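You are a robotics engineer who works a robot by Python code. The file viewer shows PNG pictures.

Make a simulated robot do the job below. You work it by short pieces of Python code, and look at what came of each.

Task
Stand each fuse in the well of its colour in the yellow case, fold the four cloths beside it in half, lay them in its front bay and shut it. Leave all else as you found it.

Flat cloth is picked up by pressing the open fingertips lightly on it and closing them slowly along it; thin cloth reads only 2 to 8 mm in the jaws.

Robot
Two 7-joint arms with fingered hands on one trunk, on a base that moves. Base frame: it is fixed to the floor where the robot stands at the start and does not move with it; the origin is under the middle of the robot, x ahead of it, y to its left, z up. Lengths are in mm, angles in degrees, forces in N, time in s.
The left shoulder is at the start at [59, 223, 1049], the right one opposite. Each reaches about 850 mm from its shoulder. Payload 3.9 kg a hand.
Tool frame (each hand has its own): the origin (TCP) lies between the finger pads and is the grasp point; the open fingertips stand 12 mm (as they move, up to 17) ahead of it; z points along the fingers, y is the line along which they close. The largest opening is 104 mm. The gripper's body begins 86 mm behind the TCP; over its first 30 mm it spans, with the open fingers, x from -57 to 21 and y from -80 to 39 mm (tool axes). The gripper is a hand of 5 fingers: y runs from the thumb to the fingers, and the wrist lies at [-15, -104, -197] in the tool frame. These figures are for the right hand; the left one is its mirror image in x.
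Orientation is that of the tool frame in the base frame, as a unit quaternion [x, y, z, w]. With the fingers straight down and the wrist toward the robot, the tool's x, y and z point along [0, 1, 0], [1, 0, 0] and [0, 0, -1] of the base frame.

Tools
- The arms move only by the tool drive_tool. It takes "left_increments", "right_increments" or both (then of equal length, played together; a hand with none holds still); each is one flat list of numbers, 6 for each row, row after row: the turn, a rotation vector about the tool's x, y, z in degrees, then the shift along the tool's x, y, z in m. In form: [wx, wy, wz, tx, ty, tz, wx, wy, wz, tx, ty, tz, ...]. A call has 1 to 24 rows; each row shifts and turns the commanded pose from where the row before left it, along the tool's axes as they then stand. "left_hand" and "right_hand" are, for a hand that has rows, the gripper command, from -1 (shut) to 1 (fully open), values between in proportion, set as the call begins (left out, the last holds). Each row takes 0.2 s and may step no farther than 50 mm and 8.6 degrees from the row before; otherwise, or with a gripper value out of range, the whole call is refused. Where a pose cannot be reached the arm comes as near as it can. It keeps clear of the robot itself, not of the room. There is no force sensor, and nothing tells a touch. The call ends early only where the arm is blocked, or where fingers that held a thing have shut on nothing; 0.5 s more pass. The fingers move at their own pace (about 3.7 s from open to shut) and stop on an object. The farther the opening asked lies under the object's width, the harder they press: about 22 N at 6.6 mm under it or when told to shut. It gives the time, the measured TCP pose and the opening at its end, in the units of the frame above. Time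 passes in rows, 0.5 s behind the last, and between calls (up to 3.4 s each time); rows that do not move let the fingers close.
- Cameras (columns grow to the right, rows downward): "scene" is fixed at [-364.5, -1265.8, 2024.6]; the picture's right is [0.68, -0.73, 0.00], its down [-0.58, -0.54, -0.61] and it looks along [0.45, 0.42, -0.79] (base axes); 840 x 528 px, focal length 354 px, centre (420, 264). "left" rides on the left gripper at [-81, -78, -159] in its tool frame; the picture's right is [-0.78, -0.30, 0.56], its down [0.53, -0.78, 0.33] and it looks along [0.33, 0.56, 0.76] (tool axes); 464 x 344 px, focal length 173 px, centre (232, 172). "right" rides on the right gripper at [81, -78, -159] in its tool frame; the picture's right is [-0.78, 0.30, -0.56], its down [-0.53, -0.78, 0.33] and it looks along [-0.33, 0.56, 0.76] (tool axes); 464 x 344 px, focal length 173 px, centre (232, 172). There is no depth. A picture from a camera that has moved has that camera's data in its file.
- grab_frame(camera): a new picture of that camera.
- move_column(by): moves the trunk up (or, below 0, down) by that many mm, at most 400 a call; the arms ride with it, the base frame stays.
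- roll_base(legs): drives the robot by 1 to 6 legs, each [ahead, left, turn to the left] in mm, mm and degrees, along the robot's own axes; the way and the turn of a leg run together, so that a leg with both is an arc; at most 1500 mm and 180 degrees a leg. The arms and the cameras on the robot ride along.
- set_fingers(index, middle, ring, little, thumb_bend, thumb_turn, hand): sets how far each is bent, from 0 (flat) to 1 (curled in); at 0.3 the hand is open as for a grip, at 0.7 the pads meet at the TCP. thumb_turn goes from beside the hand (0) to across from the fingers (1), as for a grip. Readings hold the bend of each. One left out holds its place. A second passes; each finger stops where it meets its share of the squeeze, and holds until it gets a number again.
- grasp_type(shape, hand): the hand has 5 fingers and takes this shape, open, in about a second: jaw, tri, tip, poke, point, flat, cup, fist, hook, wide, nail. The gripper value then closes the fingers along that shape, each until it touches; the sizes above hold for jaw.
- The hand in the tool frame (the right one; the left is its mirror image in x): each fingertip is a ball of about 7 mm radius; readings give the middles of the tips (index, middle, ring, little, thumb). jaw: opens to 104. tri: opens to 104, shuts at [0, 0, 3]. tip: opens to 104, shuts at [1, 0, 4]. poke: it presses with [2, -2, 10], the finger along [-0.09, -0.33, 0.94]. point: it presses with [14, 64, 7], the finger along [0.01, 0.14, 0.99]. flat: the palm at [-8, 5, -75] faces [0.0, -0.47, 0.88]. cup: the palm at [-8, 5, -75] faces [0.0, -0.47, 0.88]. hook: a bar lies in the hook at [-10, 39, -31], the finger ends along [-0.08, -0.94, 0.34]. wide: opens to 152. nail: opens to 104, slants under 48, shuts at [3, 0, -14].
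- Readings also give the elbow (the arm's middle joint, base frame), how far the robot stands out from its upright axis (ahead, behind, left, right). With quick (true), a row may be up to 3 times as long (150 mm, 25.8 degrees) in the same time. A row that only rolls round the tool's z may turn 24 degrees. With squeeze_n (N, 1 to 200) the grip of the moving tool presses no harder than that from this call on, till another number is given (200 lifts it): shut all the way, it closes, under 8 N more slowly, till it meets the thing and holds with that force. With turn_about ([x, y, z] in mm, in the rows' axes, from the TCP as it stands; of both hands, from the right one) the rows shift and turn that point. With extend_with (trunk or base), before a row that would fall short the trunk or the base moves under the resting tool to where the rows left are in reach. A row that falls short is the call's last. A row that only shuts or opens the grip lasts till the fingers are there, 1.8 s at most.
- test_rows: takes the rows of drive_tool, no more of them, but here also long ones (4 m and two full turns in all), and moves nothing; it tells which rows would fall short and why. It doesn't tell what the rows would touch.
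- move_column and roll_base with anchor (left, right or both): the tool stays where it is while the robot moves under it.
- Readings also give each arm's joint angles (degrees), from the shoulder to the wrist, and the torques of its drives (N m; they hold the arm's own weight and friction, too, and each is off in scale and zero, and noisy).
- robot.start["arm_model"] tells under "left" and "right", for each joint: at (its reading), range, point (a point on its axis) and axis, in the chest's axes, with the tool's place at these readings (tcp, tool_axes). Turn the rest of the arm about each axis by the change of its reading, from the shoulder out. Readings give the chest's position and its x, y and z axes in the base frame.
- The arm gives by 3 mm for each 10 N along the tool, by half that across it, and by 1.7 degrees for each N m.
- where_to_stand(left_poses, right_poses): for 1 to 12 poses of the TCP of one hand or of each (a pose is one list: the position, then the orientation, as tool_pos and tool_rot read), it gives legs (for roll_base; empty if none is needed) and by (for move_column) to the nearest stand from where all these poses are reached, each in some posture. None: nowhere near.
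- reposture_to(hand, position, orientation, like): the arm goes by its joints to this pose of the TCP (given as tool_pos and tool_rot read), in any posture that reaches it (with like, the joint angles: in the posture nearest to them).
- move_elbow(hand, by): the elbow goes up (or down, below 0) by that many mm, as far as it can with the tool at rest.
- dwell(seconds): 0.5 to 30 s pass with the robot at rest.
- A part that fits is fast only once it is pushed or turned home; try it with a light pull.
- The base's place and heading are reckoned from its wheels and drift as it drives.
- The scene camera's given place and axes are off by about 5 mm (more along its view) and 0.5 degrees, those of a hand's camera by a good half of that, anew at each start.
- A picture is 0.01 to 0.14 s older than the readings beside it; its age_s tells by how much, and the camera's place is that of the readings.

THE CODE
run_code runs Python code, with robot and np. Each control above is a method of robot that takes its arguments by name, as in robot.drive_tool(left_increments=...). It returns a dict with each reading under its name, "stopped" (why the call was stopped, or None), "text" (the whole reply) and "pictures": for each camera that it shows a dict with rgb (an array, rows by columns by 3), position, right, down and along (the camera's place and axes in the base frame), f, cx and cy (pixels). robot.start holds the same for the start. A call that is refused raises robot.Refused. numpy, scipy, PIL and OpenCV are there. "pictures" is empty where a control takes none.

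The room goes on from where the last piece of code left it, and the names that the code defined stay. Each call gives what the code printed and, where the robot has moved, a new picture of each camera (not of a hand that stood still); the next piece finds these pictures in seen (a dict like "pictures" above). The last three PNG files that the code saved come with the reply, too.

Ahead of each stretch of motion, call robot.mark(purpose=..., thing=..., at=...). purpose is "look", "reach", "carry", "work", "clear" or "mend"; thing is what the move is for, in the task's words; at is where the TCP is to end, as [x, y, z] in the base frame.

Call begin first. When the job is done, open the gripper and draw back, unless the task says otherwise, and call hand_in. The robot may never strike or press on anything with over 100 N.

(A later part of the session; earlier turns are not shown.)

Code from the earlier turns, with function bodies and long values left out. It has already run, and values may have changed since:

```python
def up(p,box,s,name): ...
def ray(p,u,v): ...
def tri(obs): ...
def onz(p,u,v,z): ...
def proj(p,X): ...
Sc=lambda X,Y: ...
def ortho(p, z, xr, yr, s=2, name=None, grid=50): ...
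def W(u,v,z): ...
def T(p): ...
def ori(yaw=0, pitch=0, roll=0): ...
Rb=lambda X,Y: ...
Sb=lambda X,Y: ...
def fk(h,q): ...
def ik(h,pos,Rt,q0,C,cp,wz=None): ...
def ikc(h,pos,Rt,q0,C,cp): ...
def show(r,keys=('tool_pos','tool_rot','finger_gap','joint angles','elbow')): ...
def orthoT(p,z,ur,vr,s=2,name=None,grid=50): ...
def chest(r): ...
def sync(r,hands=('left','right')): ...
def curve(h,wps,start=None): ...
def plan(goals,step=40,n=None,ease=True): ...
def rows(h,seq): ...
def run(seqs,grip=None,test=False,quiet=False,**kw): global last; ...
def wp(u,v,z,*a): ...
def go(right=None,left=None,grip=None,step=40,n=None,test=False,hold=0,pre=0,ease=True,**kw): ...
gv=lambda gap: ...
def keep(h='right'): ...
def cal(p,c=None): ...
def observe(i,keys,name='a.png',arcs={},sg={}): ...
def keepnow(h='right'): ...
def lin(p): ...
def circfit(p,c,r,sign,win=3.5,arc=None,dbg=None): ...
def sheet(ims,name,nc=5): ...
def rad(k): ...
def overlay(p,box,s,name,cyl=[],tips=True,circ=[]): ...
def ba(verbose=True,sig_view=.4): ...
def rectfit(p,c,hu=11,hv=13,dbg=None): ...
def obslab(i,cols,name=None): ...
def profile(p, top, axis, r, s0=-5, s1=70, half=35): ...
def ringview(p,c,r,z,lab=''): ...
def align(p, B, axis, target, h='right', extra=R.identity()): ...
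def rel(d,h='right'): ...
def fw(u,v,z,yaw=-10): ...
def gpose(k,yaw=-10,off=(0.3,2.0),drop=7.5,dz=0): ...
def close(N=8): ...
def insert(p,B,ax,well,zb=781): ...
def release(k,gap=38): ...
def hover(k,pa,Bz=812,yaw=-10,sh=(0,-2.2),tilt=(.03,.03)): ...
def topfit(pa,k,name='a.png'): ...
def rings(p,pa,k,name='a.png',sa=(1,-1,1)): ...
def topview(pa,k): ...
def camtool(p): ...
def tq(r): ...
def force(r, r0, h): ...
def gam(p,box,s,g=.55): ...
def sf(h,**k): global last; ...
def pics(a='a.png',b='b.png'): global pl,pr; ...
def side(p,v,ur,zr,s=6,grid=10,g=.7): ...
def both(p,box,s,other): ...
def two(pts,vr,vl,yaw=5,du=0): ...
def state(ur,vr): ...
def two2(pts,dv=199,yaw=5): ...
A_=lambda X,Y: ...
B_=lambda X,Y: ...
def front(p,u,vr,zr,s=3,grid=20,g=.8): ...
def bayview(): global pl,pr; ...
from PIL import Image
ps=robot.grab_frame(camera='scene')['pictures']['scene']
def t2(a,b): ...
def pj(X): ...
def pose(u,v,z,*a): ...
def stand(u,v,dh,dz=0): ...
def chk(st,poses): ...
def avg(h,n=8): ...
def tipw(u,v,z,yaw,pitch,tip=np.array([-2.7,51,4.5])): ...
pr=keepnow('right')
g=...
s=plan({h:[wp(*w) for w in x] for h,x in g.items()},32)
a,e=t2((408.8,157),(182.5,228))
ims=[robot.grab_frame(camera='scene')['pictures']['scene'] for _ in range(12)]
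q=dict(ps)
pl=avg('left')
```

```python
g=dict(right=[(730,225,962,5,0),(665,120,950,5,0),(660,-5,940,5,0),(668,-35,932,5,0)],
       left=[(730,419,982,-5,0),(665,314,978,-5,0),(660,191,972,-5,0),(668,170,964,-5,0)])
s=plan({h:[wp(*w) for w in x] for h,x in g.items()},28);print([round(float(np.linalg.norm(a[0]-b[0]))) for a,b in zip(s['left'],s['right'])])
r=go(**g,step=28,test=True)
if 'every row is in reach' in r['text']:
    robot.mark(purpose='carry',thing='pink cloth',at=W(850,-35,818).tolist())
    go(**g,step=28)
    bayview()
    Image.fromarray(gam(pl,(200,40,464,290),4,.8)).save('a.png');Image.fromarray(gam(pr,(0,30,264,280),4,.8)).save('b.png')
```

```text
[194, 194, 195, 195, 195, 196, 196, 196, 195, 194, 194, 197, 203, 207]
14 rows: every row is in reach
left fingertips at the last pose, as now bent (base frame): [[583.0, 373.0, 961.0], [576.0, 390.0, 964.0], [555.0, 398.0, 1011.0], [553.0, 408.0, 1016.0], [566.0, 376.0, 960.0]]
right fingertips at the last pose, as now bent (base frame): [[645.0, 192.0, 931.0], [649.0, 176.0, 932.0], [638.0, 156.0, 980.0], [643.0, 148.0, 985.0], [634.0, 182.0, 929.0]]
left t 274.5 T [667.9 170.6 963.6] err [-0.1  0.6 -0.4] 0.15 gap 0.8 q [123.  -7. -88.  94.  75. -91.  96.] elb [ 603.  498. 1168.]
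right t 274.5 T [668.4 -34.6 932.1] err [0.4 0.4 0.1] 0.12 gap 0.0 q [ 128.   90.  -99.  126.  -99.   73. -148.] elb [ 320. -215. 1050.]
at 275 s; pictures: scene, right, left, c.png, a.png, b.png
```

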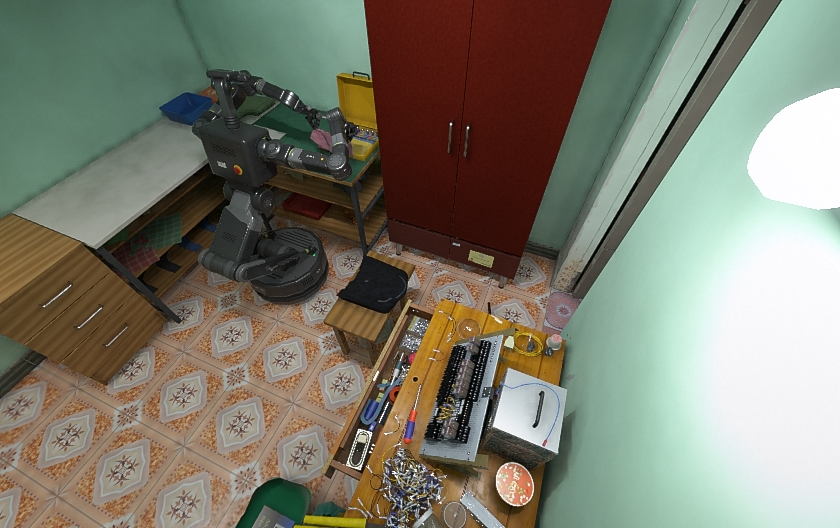

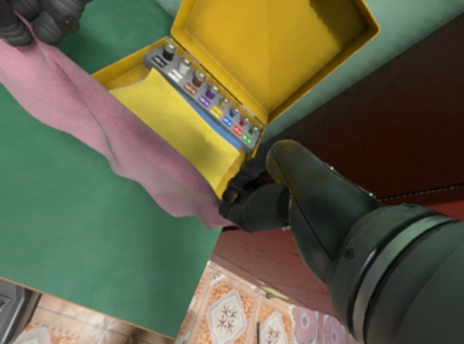

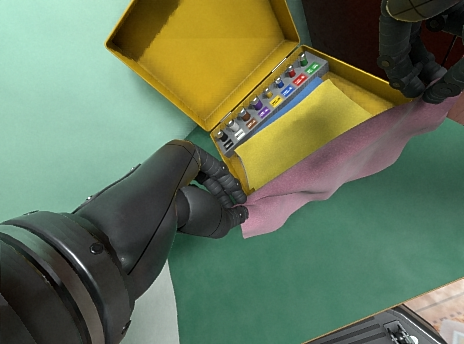

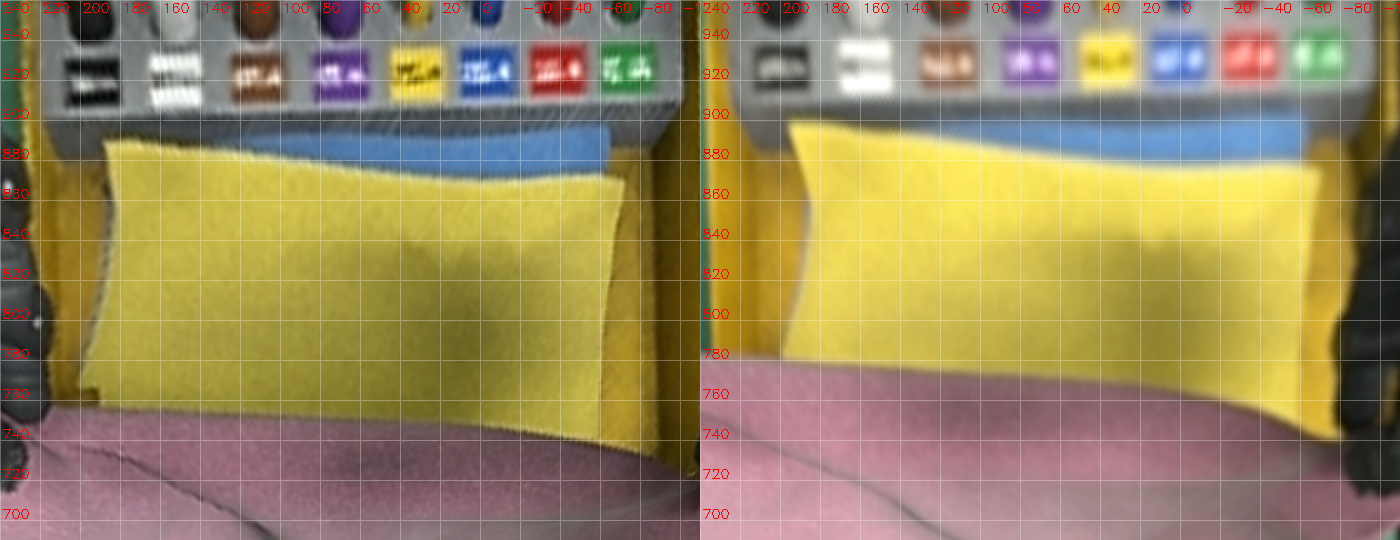

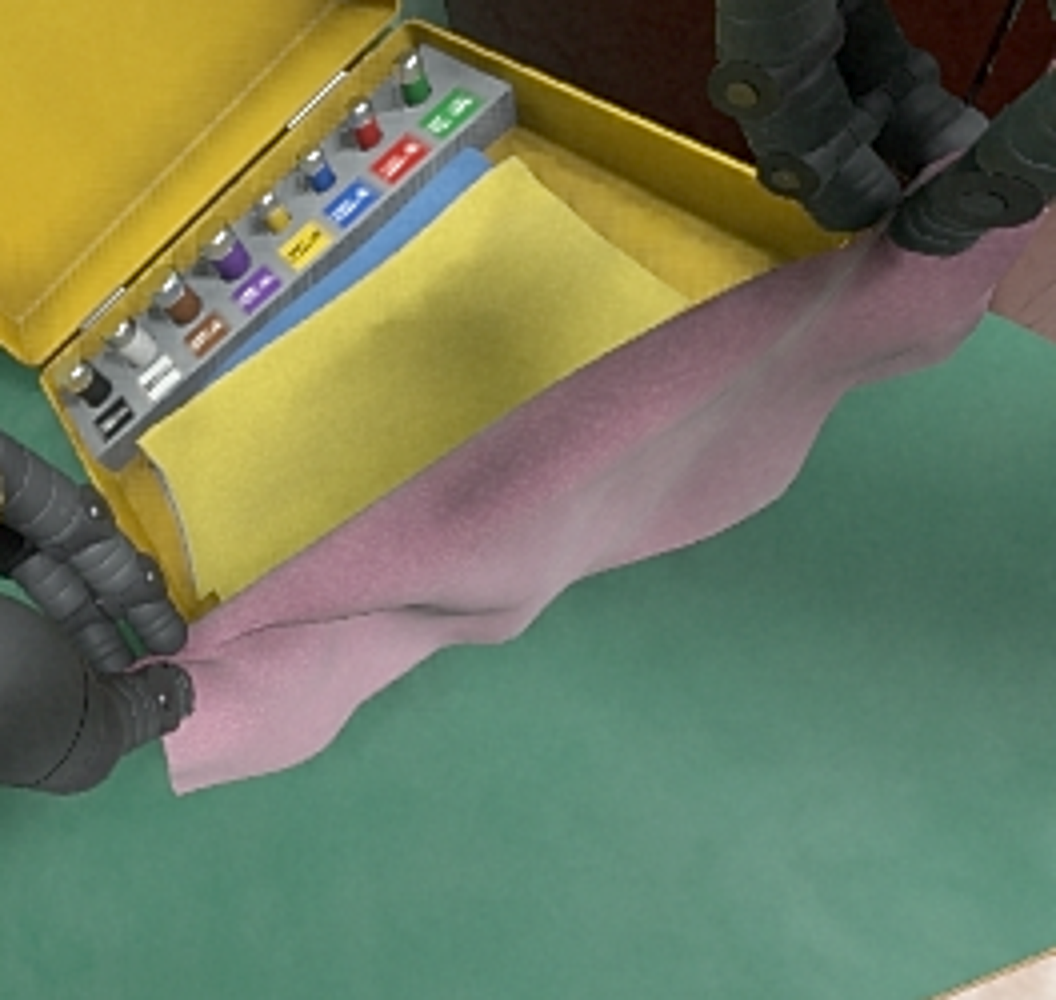

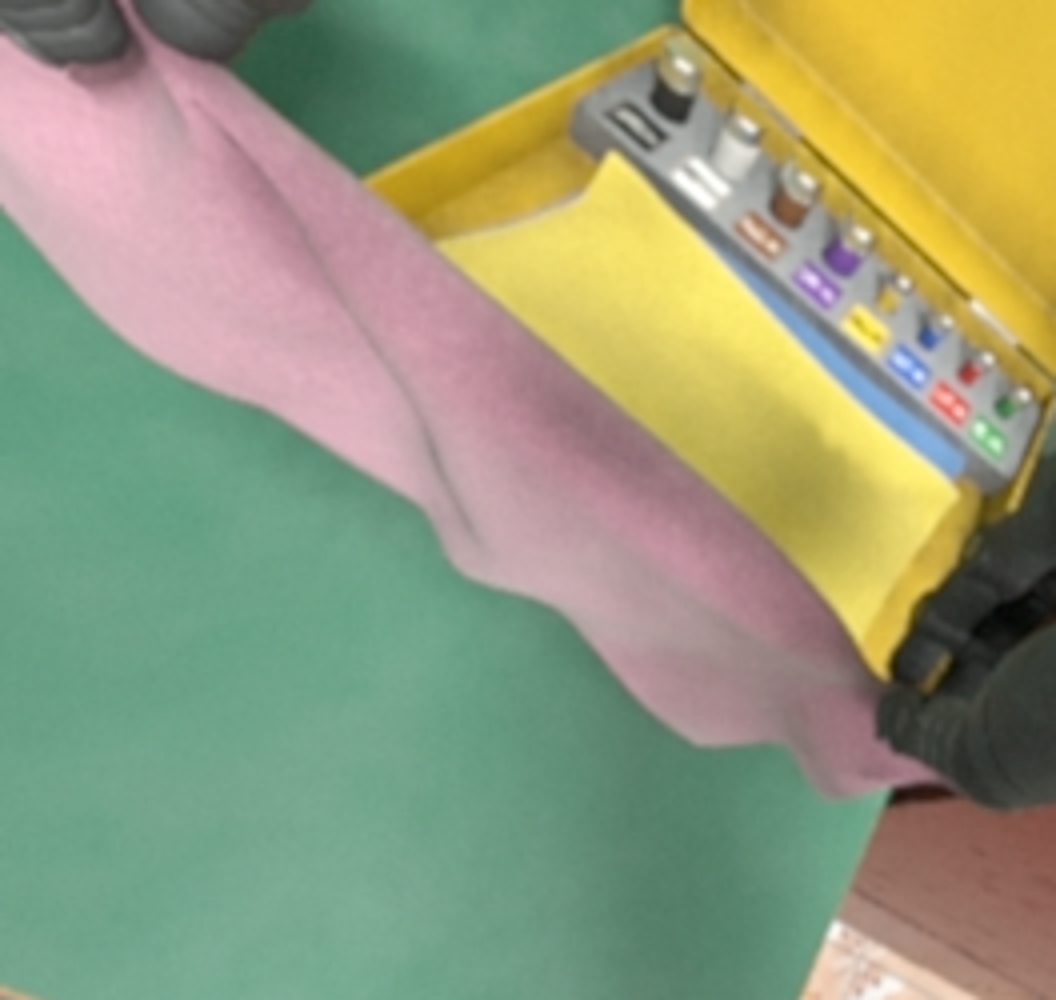

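```python
g=dict(right=[(712,-35,938,5,0),(742,-35,934,5,0),(752,-35,918,5,0),(765,-35,913,5,0),(764,-35,912,5,0),(762,-35,911,5,0)],
       left=[(712,170,970,-5,0),(742,170,966,-5,0),(752,170,950,-5,0),(768,171,930,-5,0),(760,172,906,-5,0),(745,171,886,-5,0)])
s=plan({h:[wp(*w) for w in x] for h,x in g.items()},14);print([round(float(np.linalg.norm(a[0]-b[0]))) for a,b in zip(s['left'],s['right'])])
r=go(**g,step=14,test=True)
if 'every row is in reach' in r['text']:
    go(**g,step=14)
    bayview()
    Image.fromarray(gam(pl,(200,40,464,290),4,.8)).save('a.png');Image.fromarray(gam(pr,(0,30,264,280),4,.8)).save('b.png')
```

```text
[207, 207, 207, 207, 207, 207, 208, 207, 207, 207, 207, 207, 208, 208]
14 rows: every row is in reach
left fingertips at the last pose, as now bent (base frame): [[655.0, 399.0, 884.0], [648.0, 416.0, 886.0], [627.0, 424.0, 933.0], [626.0, 434.0, 938.0], [639.0, 402.0, 882.0]]
right fingertips at the last pose, as now bent (base frame): [[734.0, 223.0, 910.0], [738.0, 207.0, 911.0], [727.0, 187.0, 959.0], [732.0, 178.0, 964.0], [723.0, 213.0, 908.0]]
left t 278.8 T [745.2 171.9 885.2] err [ 0.2  0.9 -0.8] 0.28 gap 0.8 q [109.  -6. -93.  84.  62. -85.  88.] elb [ 623.  500. 1095.]
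right t 278.8 T [762.2 -33.9 910.3] err [ 0.2  1.1 -0.7] 0.16 gap 0.0 q [ 125.   76. -107.  109. -101.   62. -149.] elb [ 393. -201. 1081.]
at 279 s; pictures: scene, right, left, c.png, a.png, b.png
```

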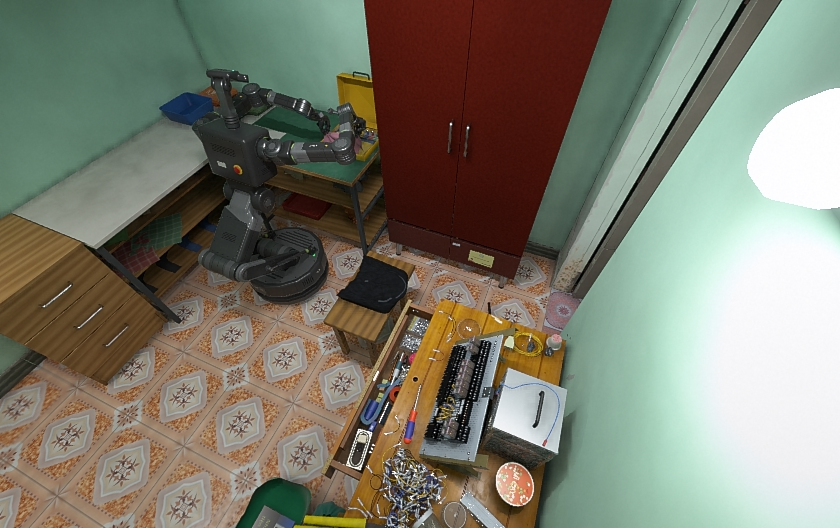

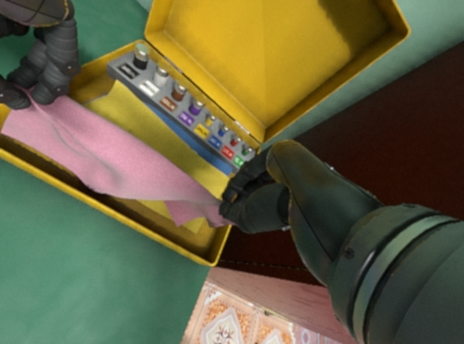

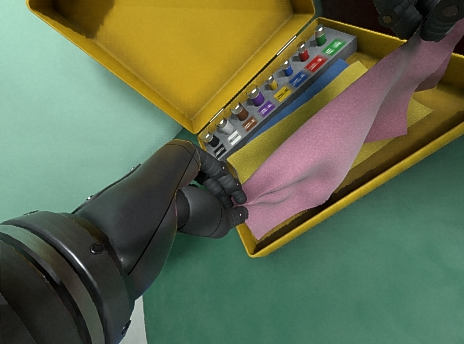

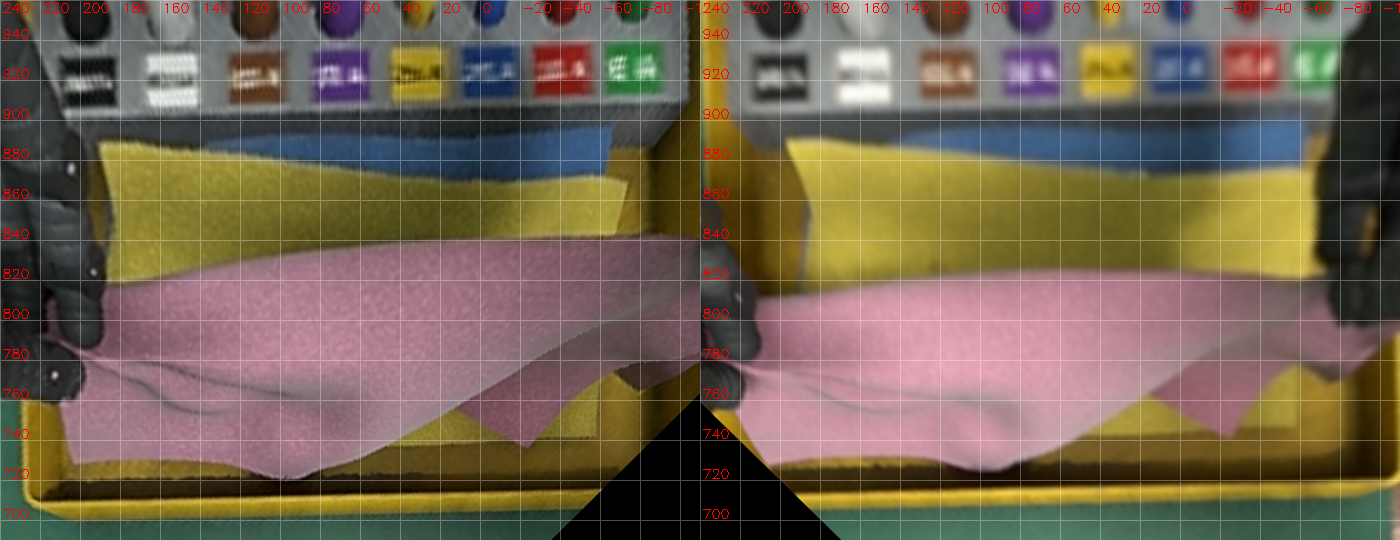

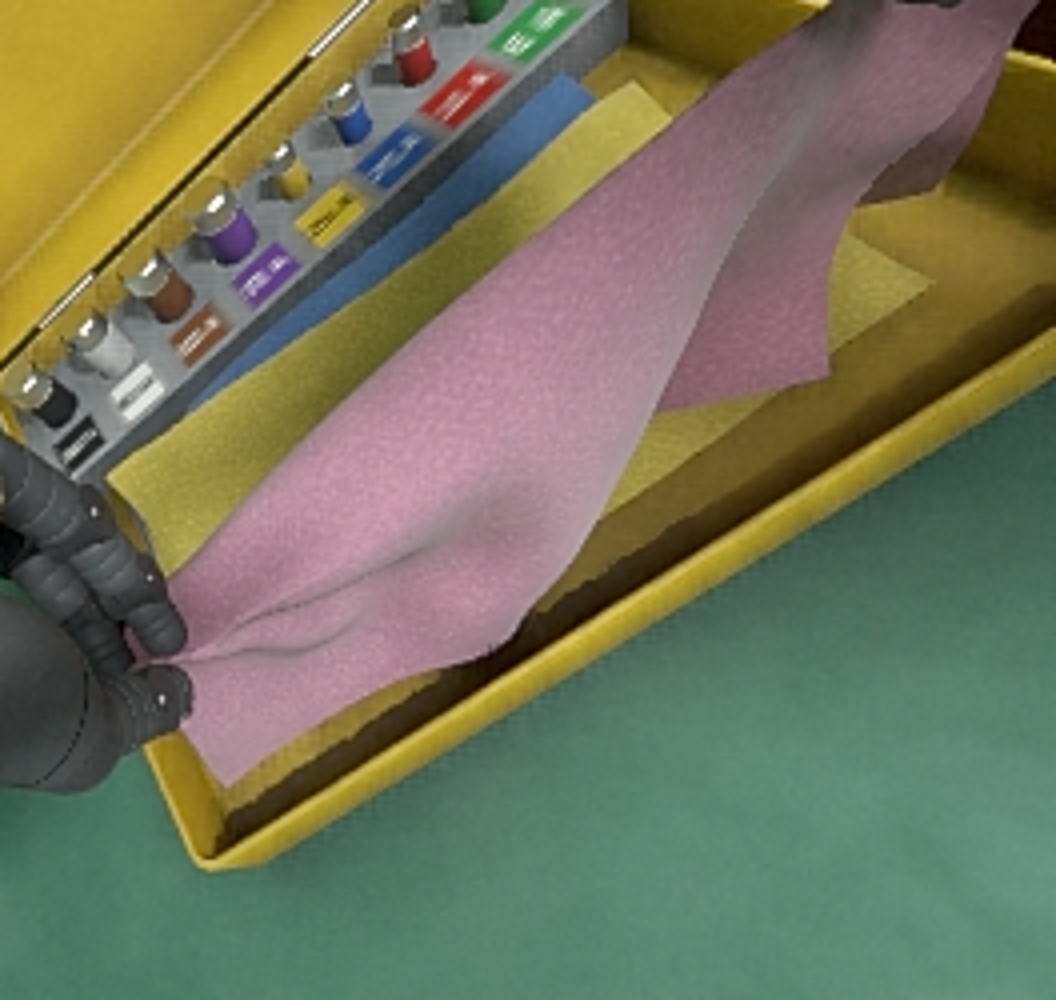

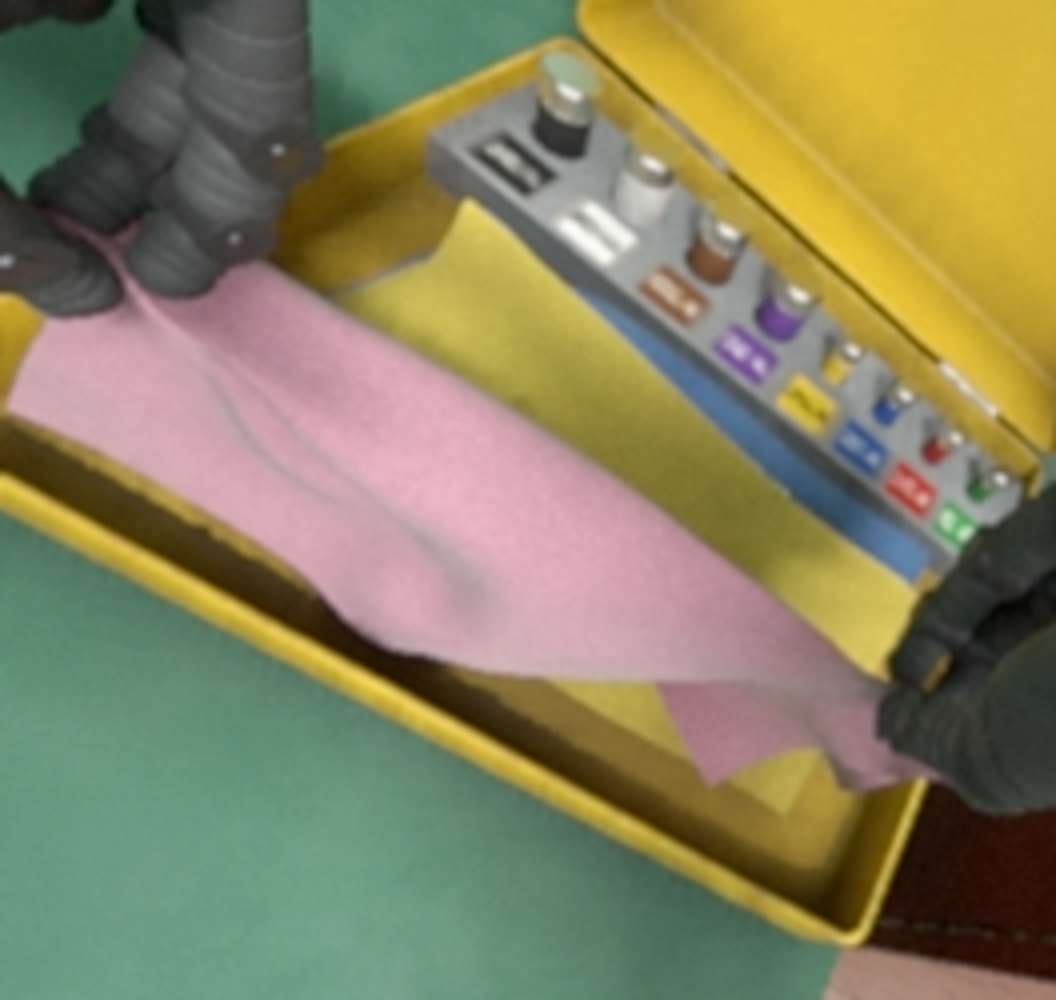

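```python
go(right=[(757,-35,931,5,0)],left=[(746,171,890,-5,0)],n=4)
bayview()
Image.fromarray(gam(pl,(200,10,464,290),4,.8)).save('a.png');Image.fromarray(gam(pr,(0,30,264,280),4,.8)).save('b.png')
```

```text
left t 281.0 T [746.4 170.6 889.6] err [ 0.4 -0.4 -0.4] 0.15 gap 0.6 q [109.  -7. -92.  84.  62. -85.  88.] elb [ 623.  500. 1097.]
right t 281.0 T [757.3 -34.8 930.7] err [ 0.3  0.2 -0.3] 0.12 gap 0.0 q [ 127.   76. -105.  109.  -99.   66. -150.] elb [ 391. -201. 1084.]
at 282 s; pictures: scene, right, left, c.png, a.png, b.png
```

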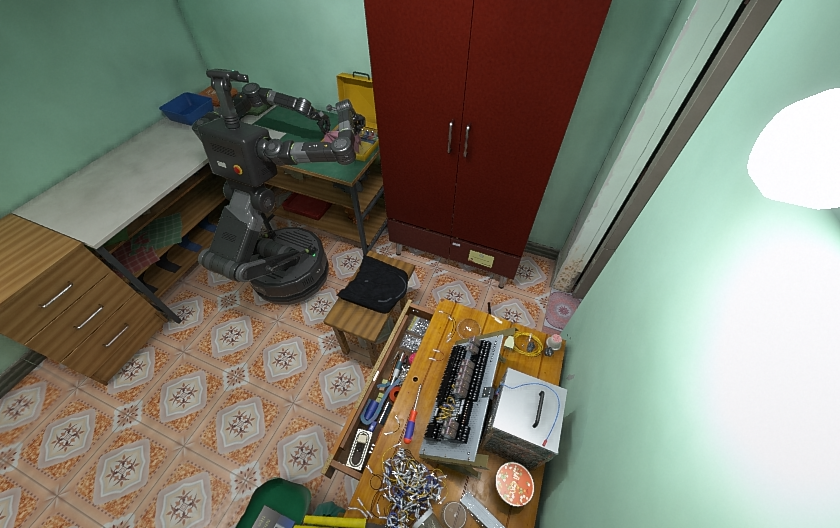

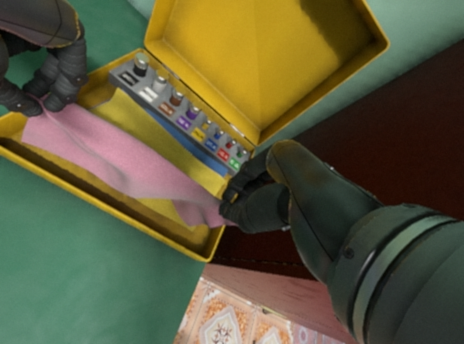

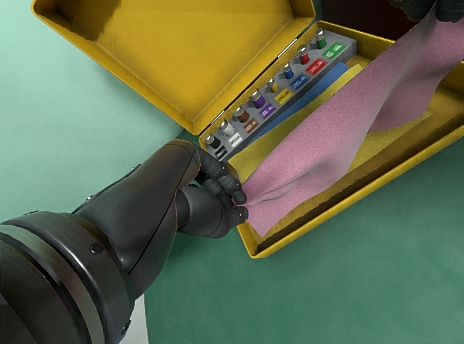

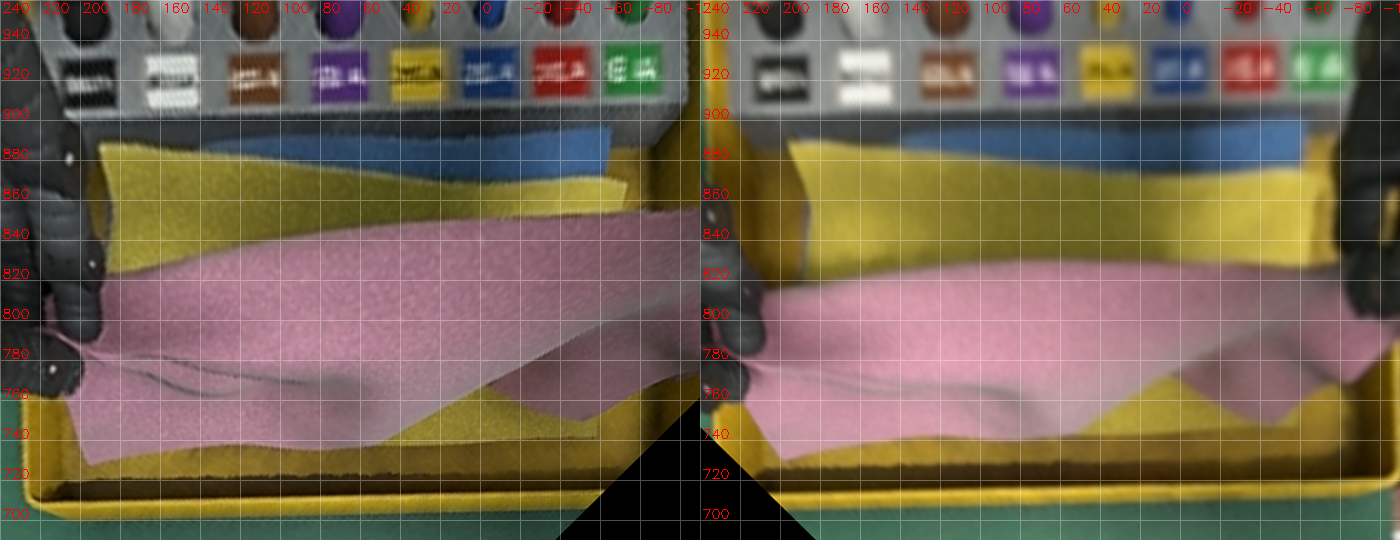

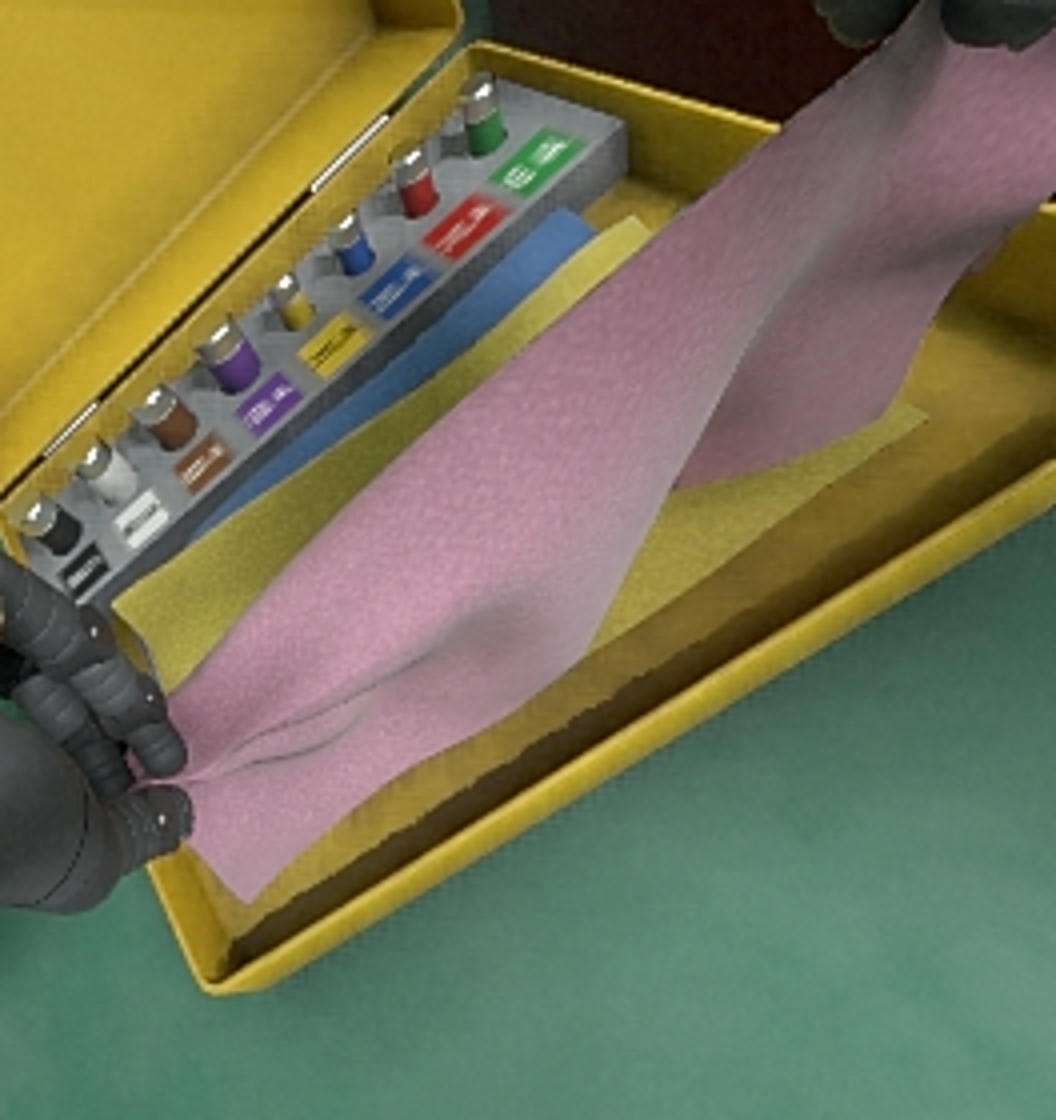

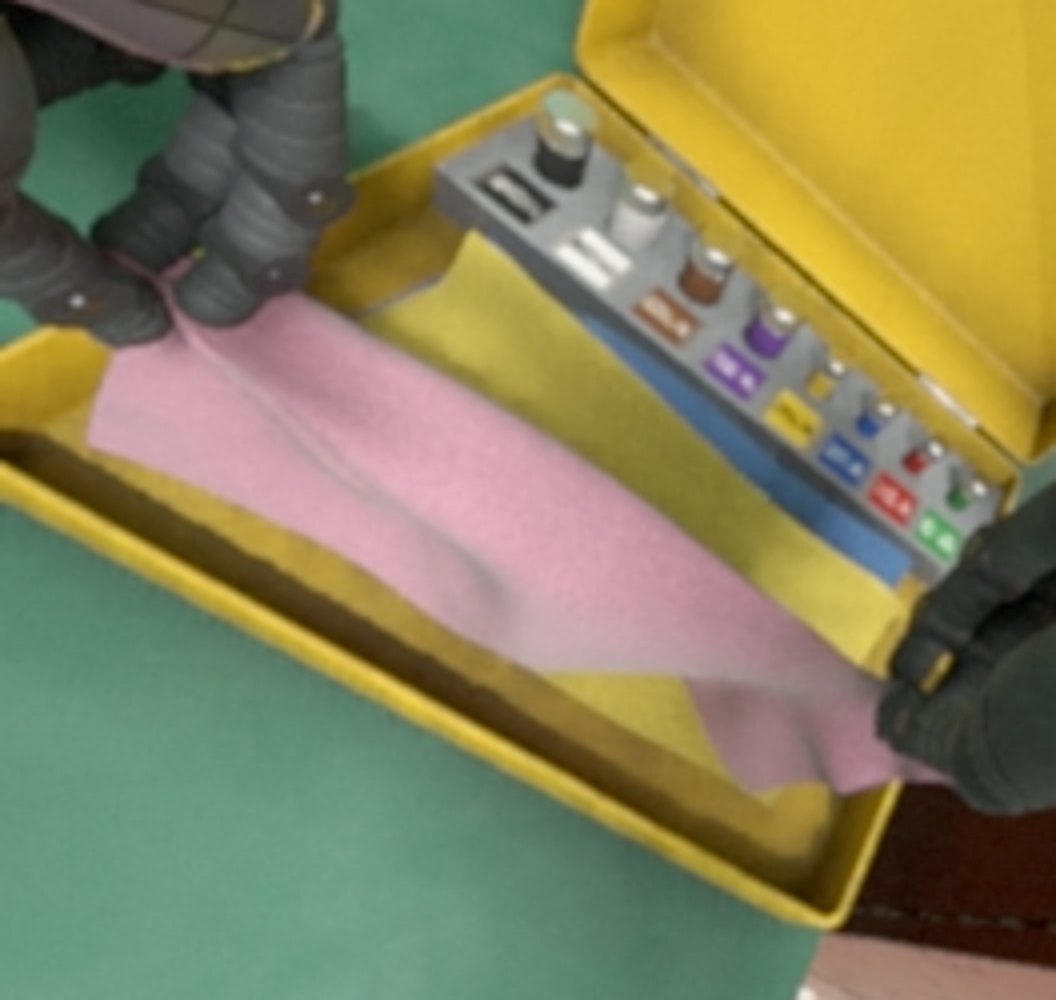

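```python
L=cal(pl);Rr=cal(pr);print(t2((420.5,114.5),(188.8,227.5)),t2((262,235.8),(22.5,141.3)))
g=dict(right=[(785,-35,912,5,0),(818,-35,885,5,-2),(843,-35,852,5,-4),(856,-35,822,5,-6)],
       left=[(770,171,876,-5,0),(797,171,854,-5,-1),(815,172,834,-5,-2),(824,173,820,-5,-3)])
s=plan({h:[wp(*w) for w in x] for h,x in g.items()},16);print([round(float(np.linalg.norm(a[0]-b[0]))) for a,b in zip(s['left'],s['right'])])
r=go(**g,step=16,test=True)
if 'every row is in reach' in r['text']:
    go(**g,step=16)
    bayview()
```

```text
(array([743.8, -42.5, 808.4]), [0.4, 0.4]) (array([729.2, 196.9, 788.5]), [0.6, 0.6])
[210, 210, 210, 210, 209, 209, 209, 210, 210, 210, 210]
11 rows: every row is in reach
left fingertips at the last pose, as now bent (base frame): [[728.0, 426.0, 818.0], [722.0, 442.0, 820.0], [704.0, 452.0, 868.0], [703.0, 462.0, 873.0], [713.0, 430.0, 817.0]]
right fingertips at the last pose, as now bent (base frame): [[823.0, 254.0, 820.0], [827.0, 238.0, 822.0], [821.0, 220.0, 871.0], [826.0, 211.0, 876.0], [812.0, 243.0, 820.0]]
left t 284.7 T [824.7 173.1 819.5] err [ 0.7  0.1 -0.5] 0.23 gap 0.6 q [ 99. -10. -93.  63.  57. -76.  74.] elb [ 623.  482. 1038.]
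right t 284.7 T [857.2 -34.2 821.4] err [ 1.2  0.8 -0.6] 0.12 gap 0.0 q [ 112.   58. -110.   83.  -95.   52. -156.] elb [ 490. -155. 1077.]
at 285 s; pictures: scene, right, left, a.png, b.png, c.png
```

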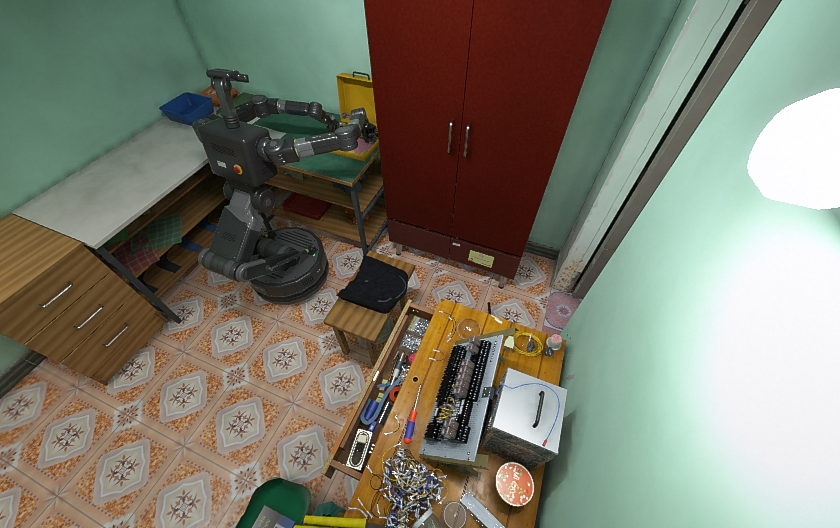

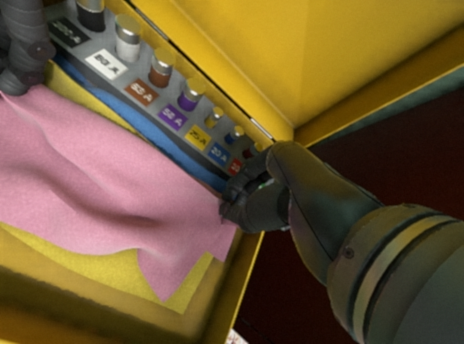

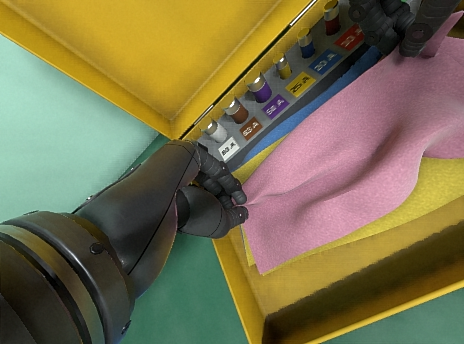

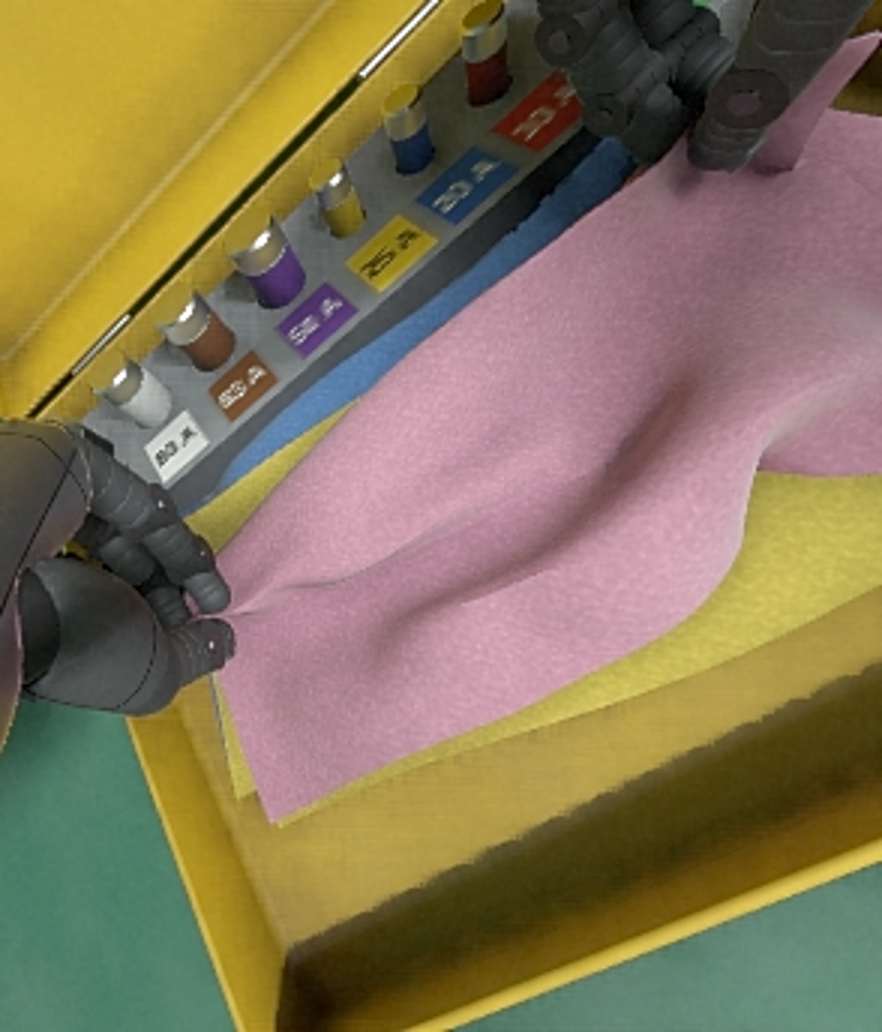

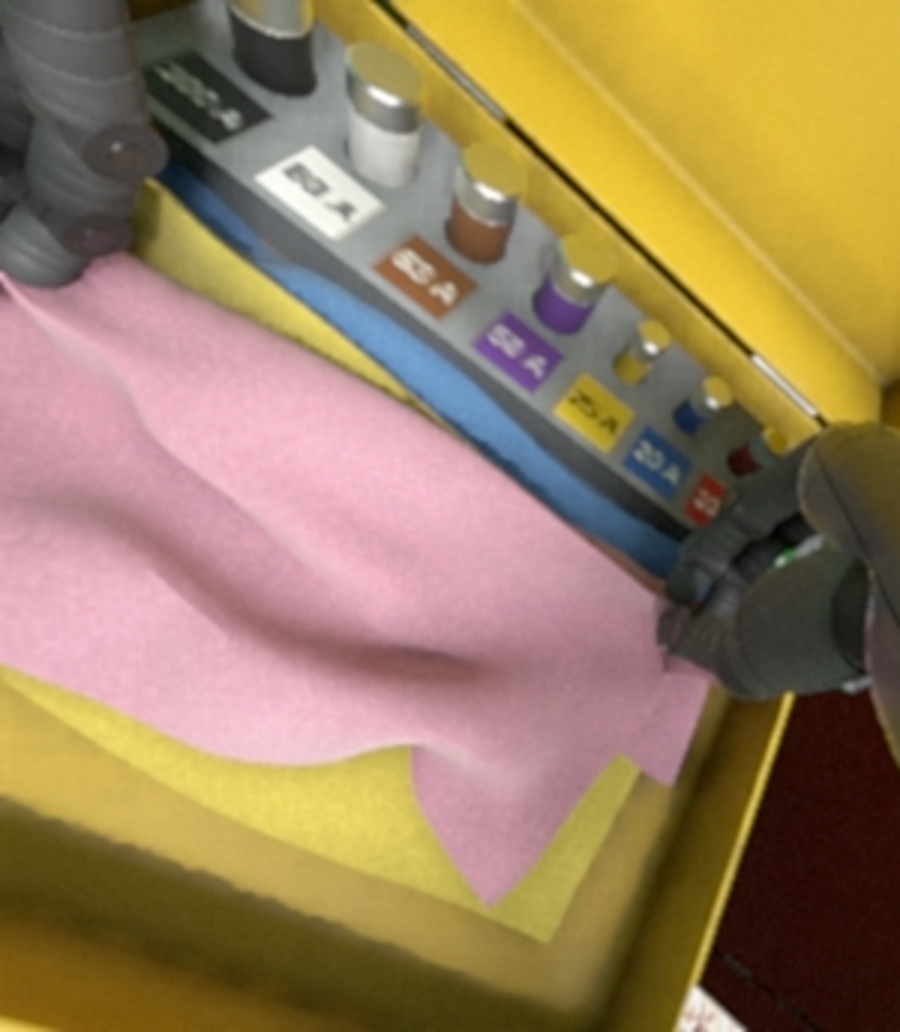

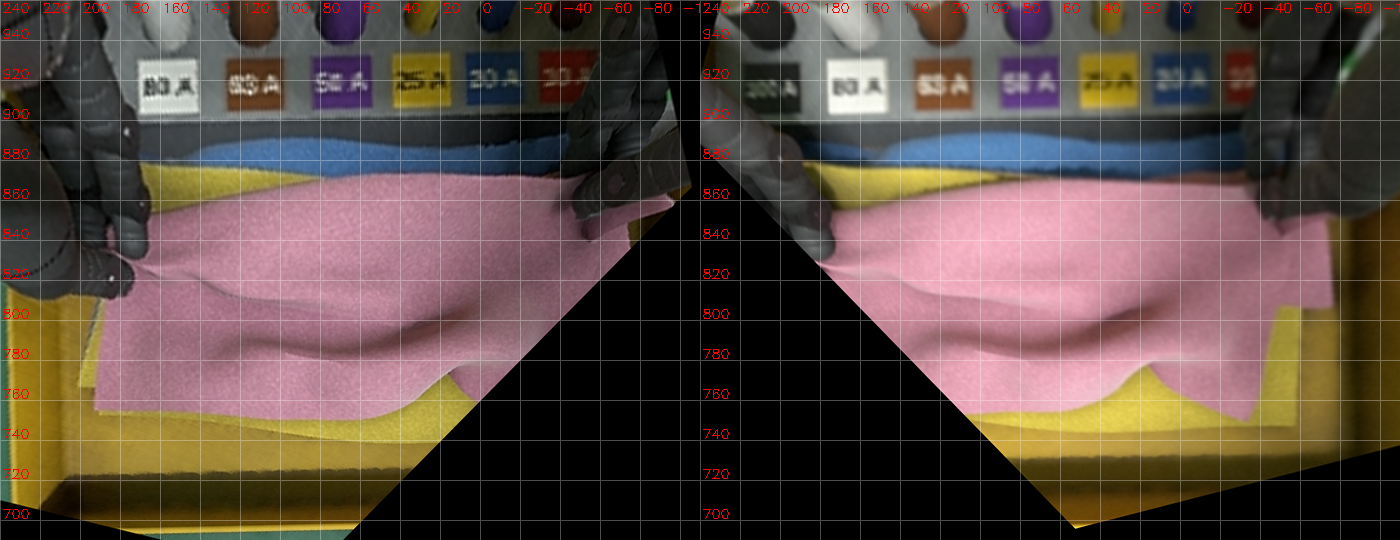

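```python
g=dict(right=[(838,-35,858,5,-3),(790,-33,910,5,0),(745,-20,955,5,0),(680,90,962,5,0),(672,215,955,5,0),(690,262,930,5,0)],
       left=[(812,170,850,-5,-2),(780,169,905,-5,0),(745,177,985,-5,0),(680,285,990,-5,0),(672,411,980,-5,0),(690,464,955,-5,0)])
s=plan({h:[wp(*w) for w in x] for h,x in g.items()},28);print([round(float(np.linalg.norm(a[0]-b[0]))) for a,b in zip(s['left'],s['right'])])
r=go(**g,step=28,test=True)
if 'every row is in reach' in r['text']:
    robot.mark(purpose='mend',thing='pink cloth',at=W(690,262,930).tolist())
    go(**g,step=28)
    pl=keepnow('left');pr=keepnow('right')
    Image.fromarray(gam(pl,(200,10,464,290),4,.8)).save('a.png');Image.fromarray(gam(pr,(0,30,300,344),3,.8)).save('b.png')
```

```text
[209, 207, 205, 203, 202, 201, 200, 199, 197, 197, 197, 197, 197, 197, 196, 196, 197, 199, 202, 204]
20 rows: every row is in reach
left fingertips at the last pose, as now bent (base frame): [[507.0, 658.0, 953.0], [501.0, 674.0, 955.0], [480.0, 683.0, 1002.0], [478.0, 693.0, 1007.0], [492.0, 661.0, 951.0]]
right fingertips at the last pose, as now bent (base frame): [[569.0, 480.0, 929.0], [573.0, 465.0, 930.0], [562.0, 444.0, 978.0], [567.0, 436.0, 983.0], [558.0, 470.0, 927.0]]
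left t 290.1 T [689.8 464.  953.9] err [-0.2 -0.  -1.1] 0.13 gap 0.8 q [116.  47. -84. 129.  73. -89.  77.] elb [ 534.  784. 1112.]
right t 290.1 T [689.8 262.5 929.1] err [-0.2  0.5 -0.9] 0.41 gap 0.0 q [ 127.   35. -101.  127. -107.   78.  -91.] elb [ 553.  -61. 1166.]
at 291 s; pictures: scene, right, left, a.png, b.png
```

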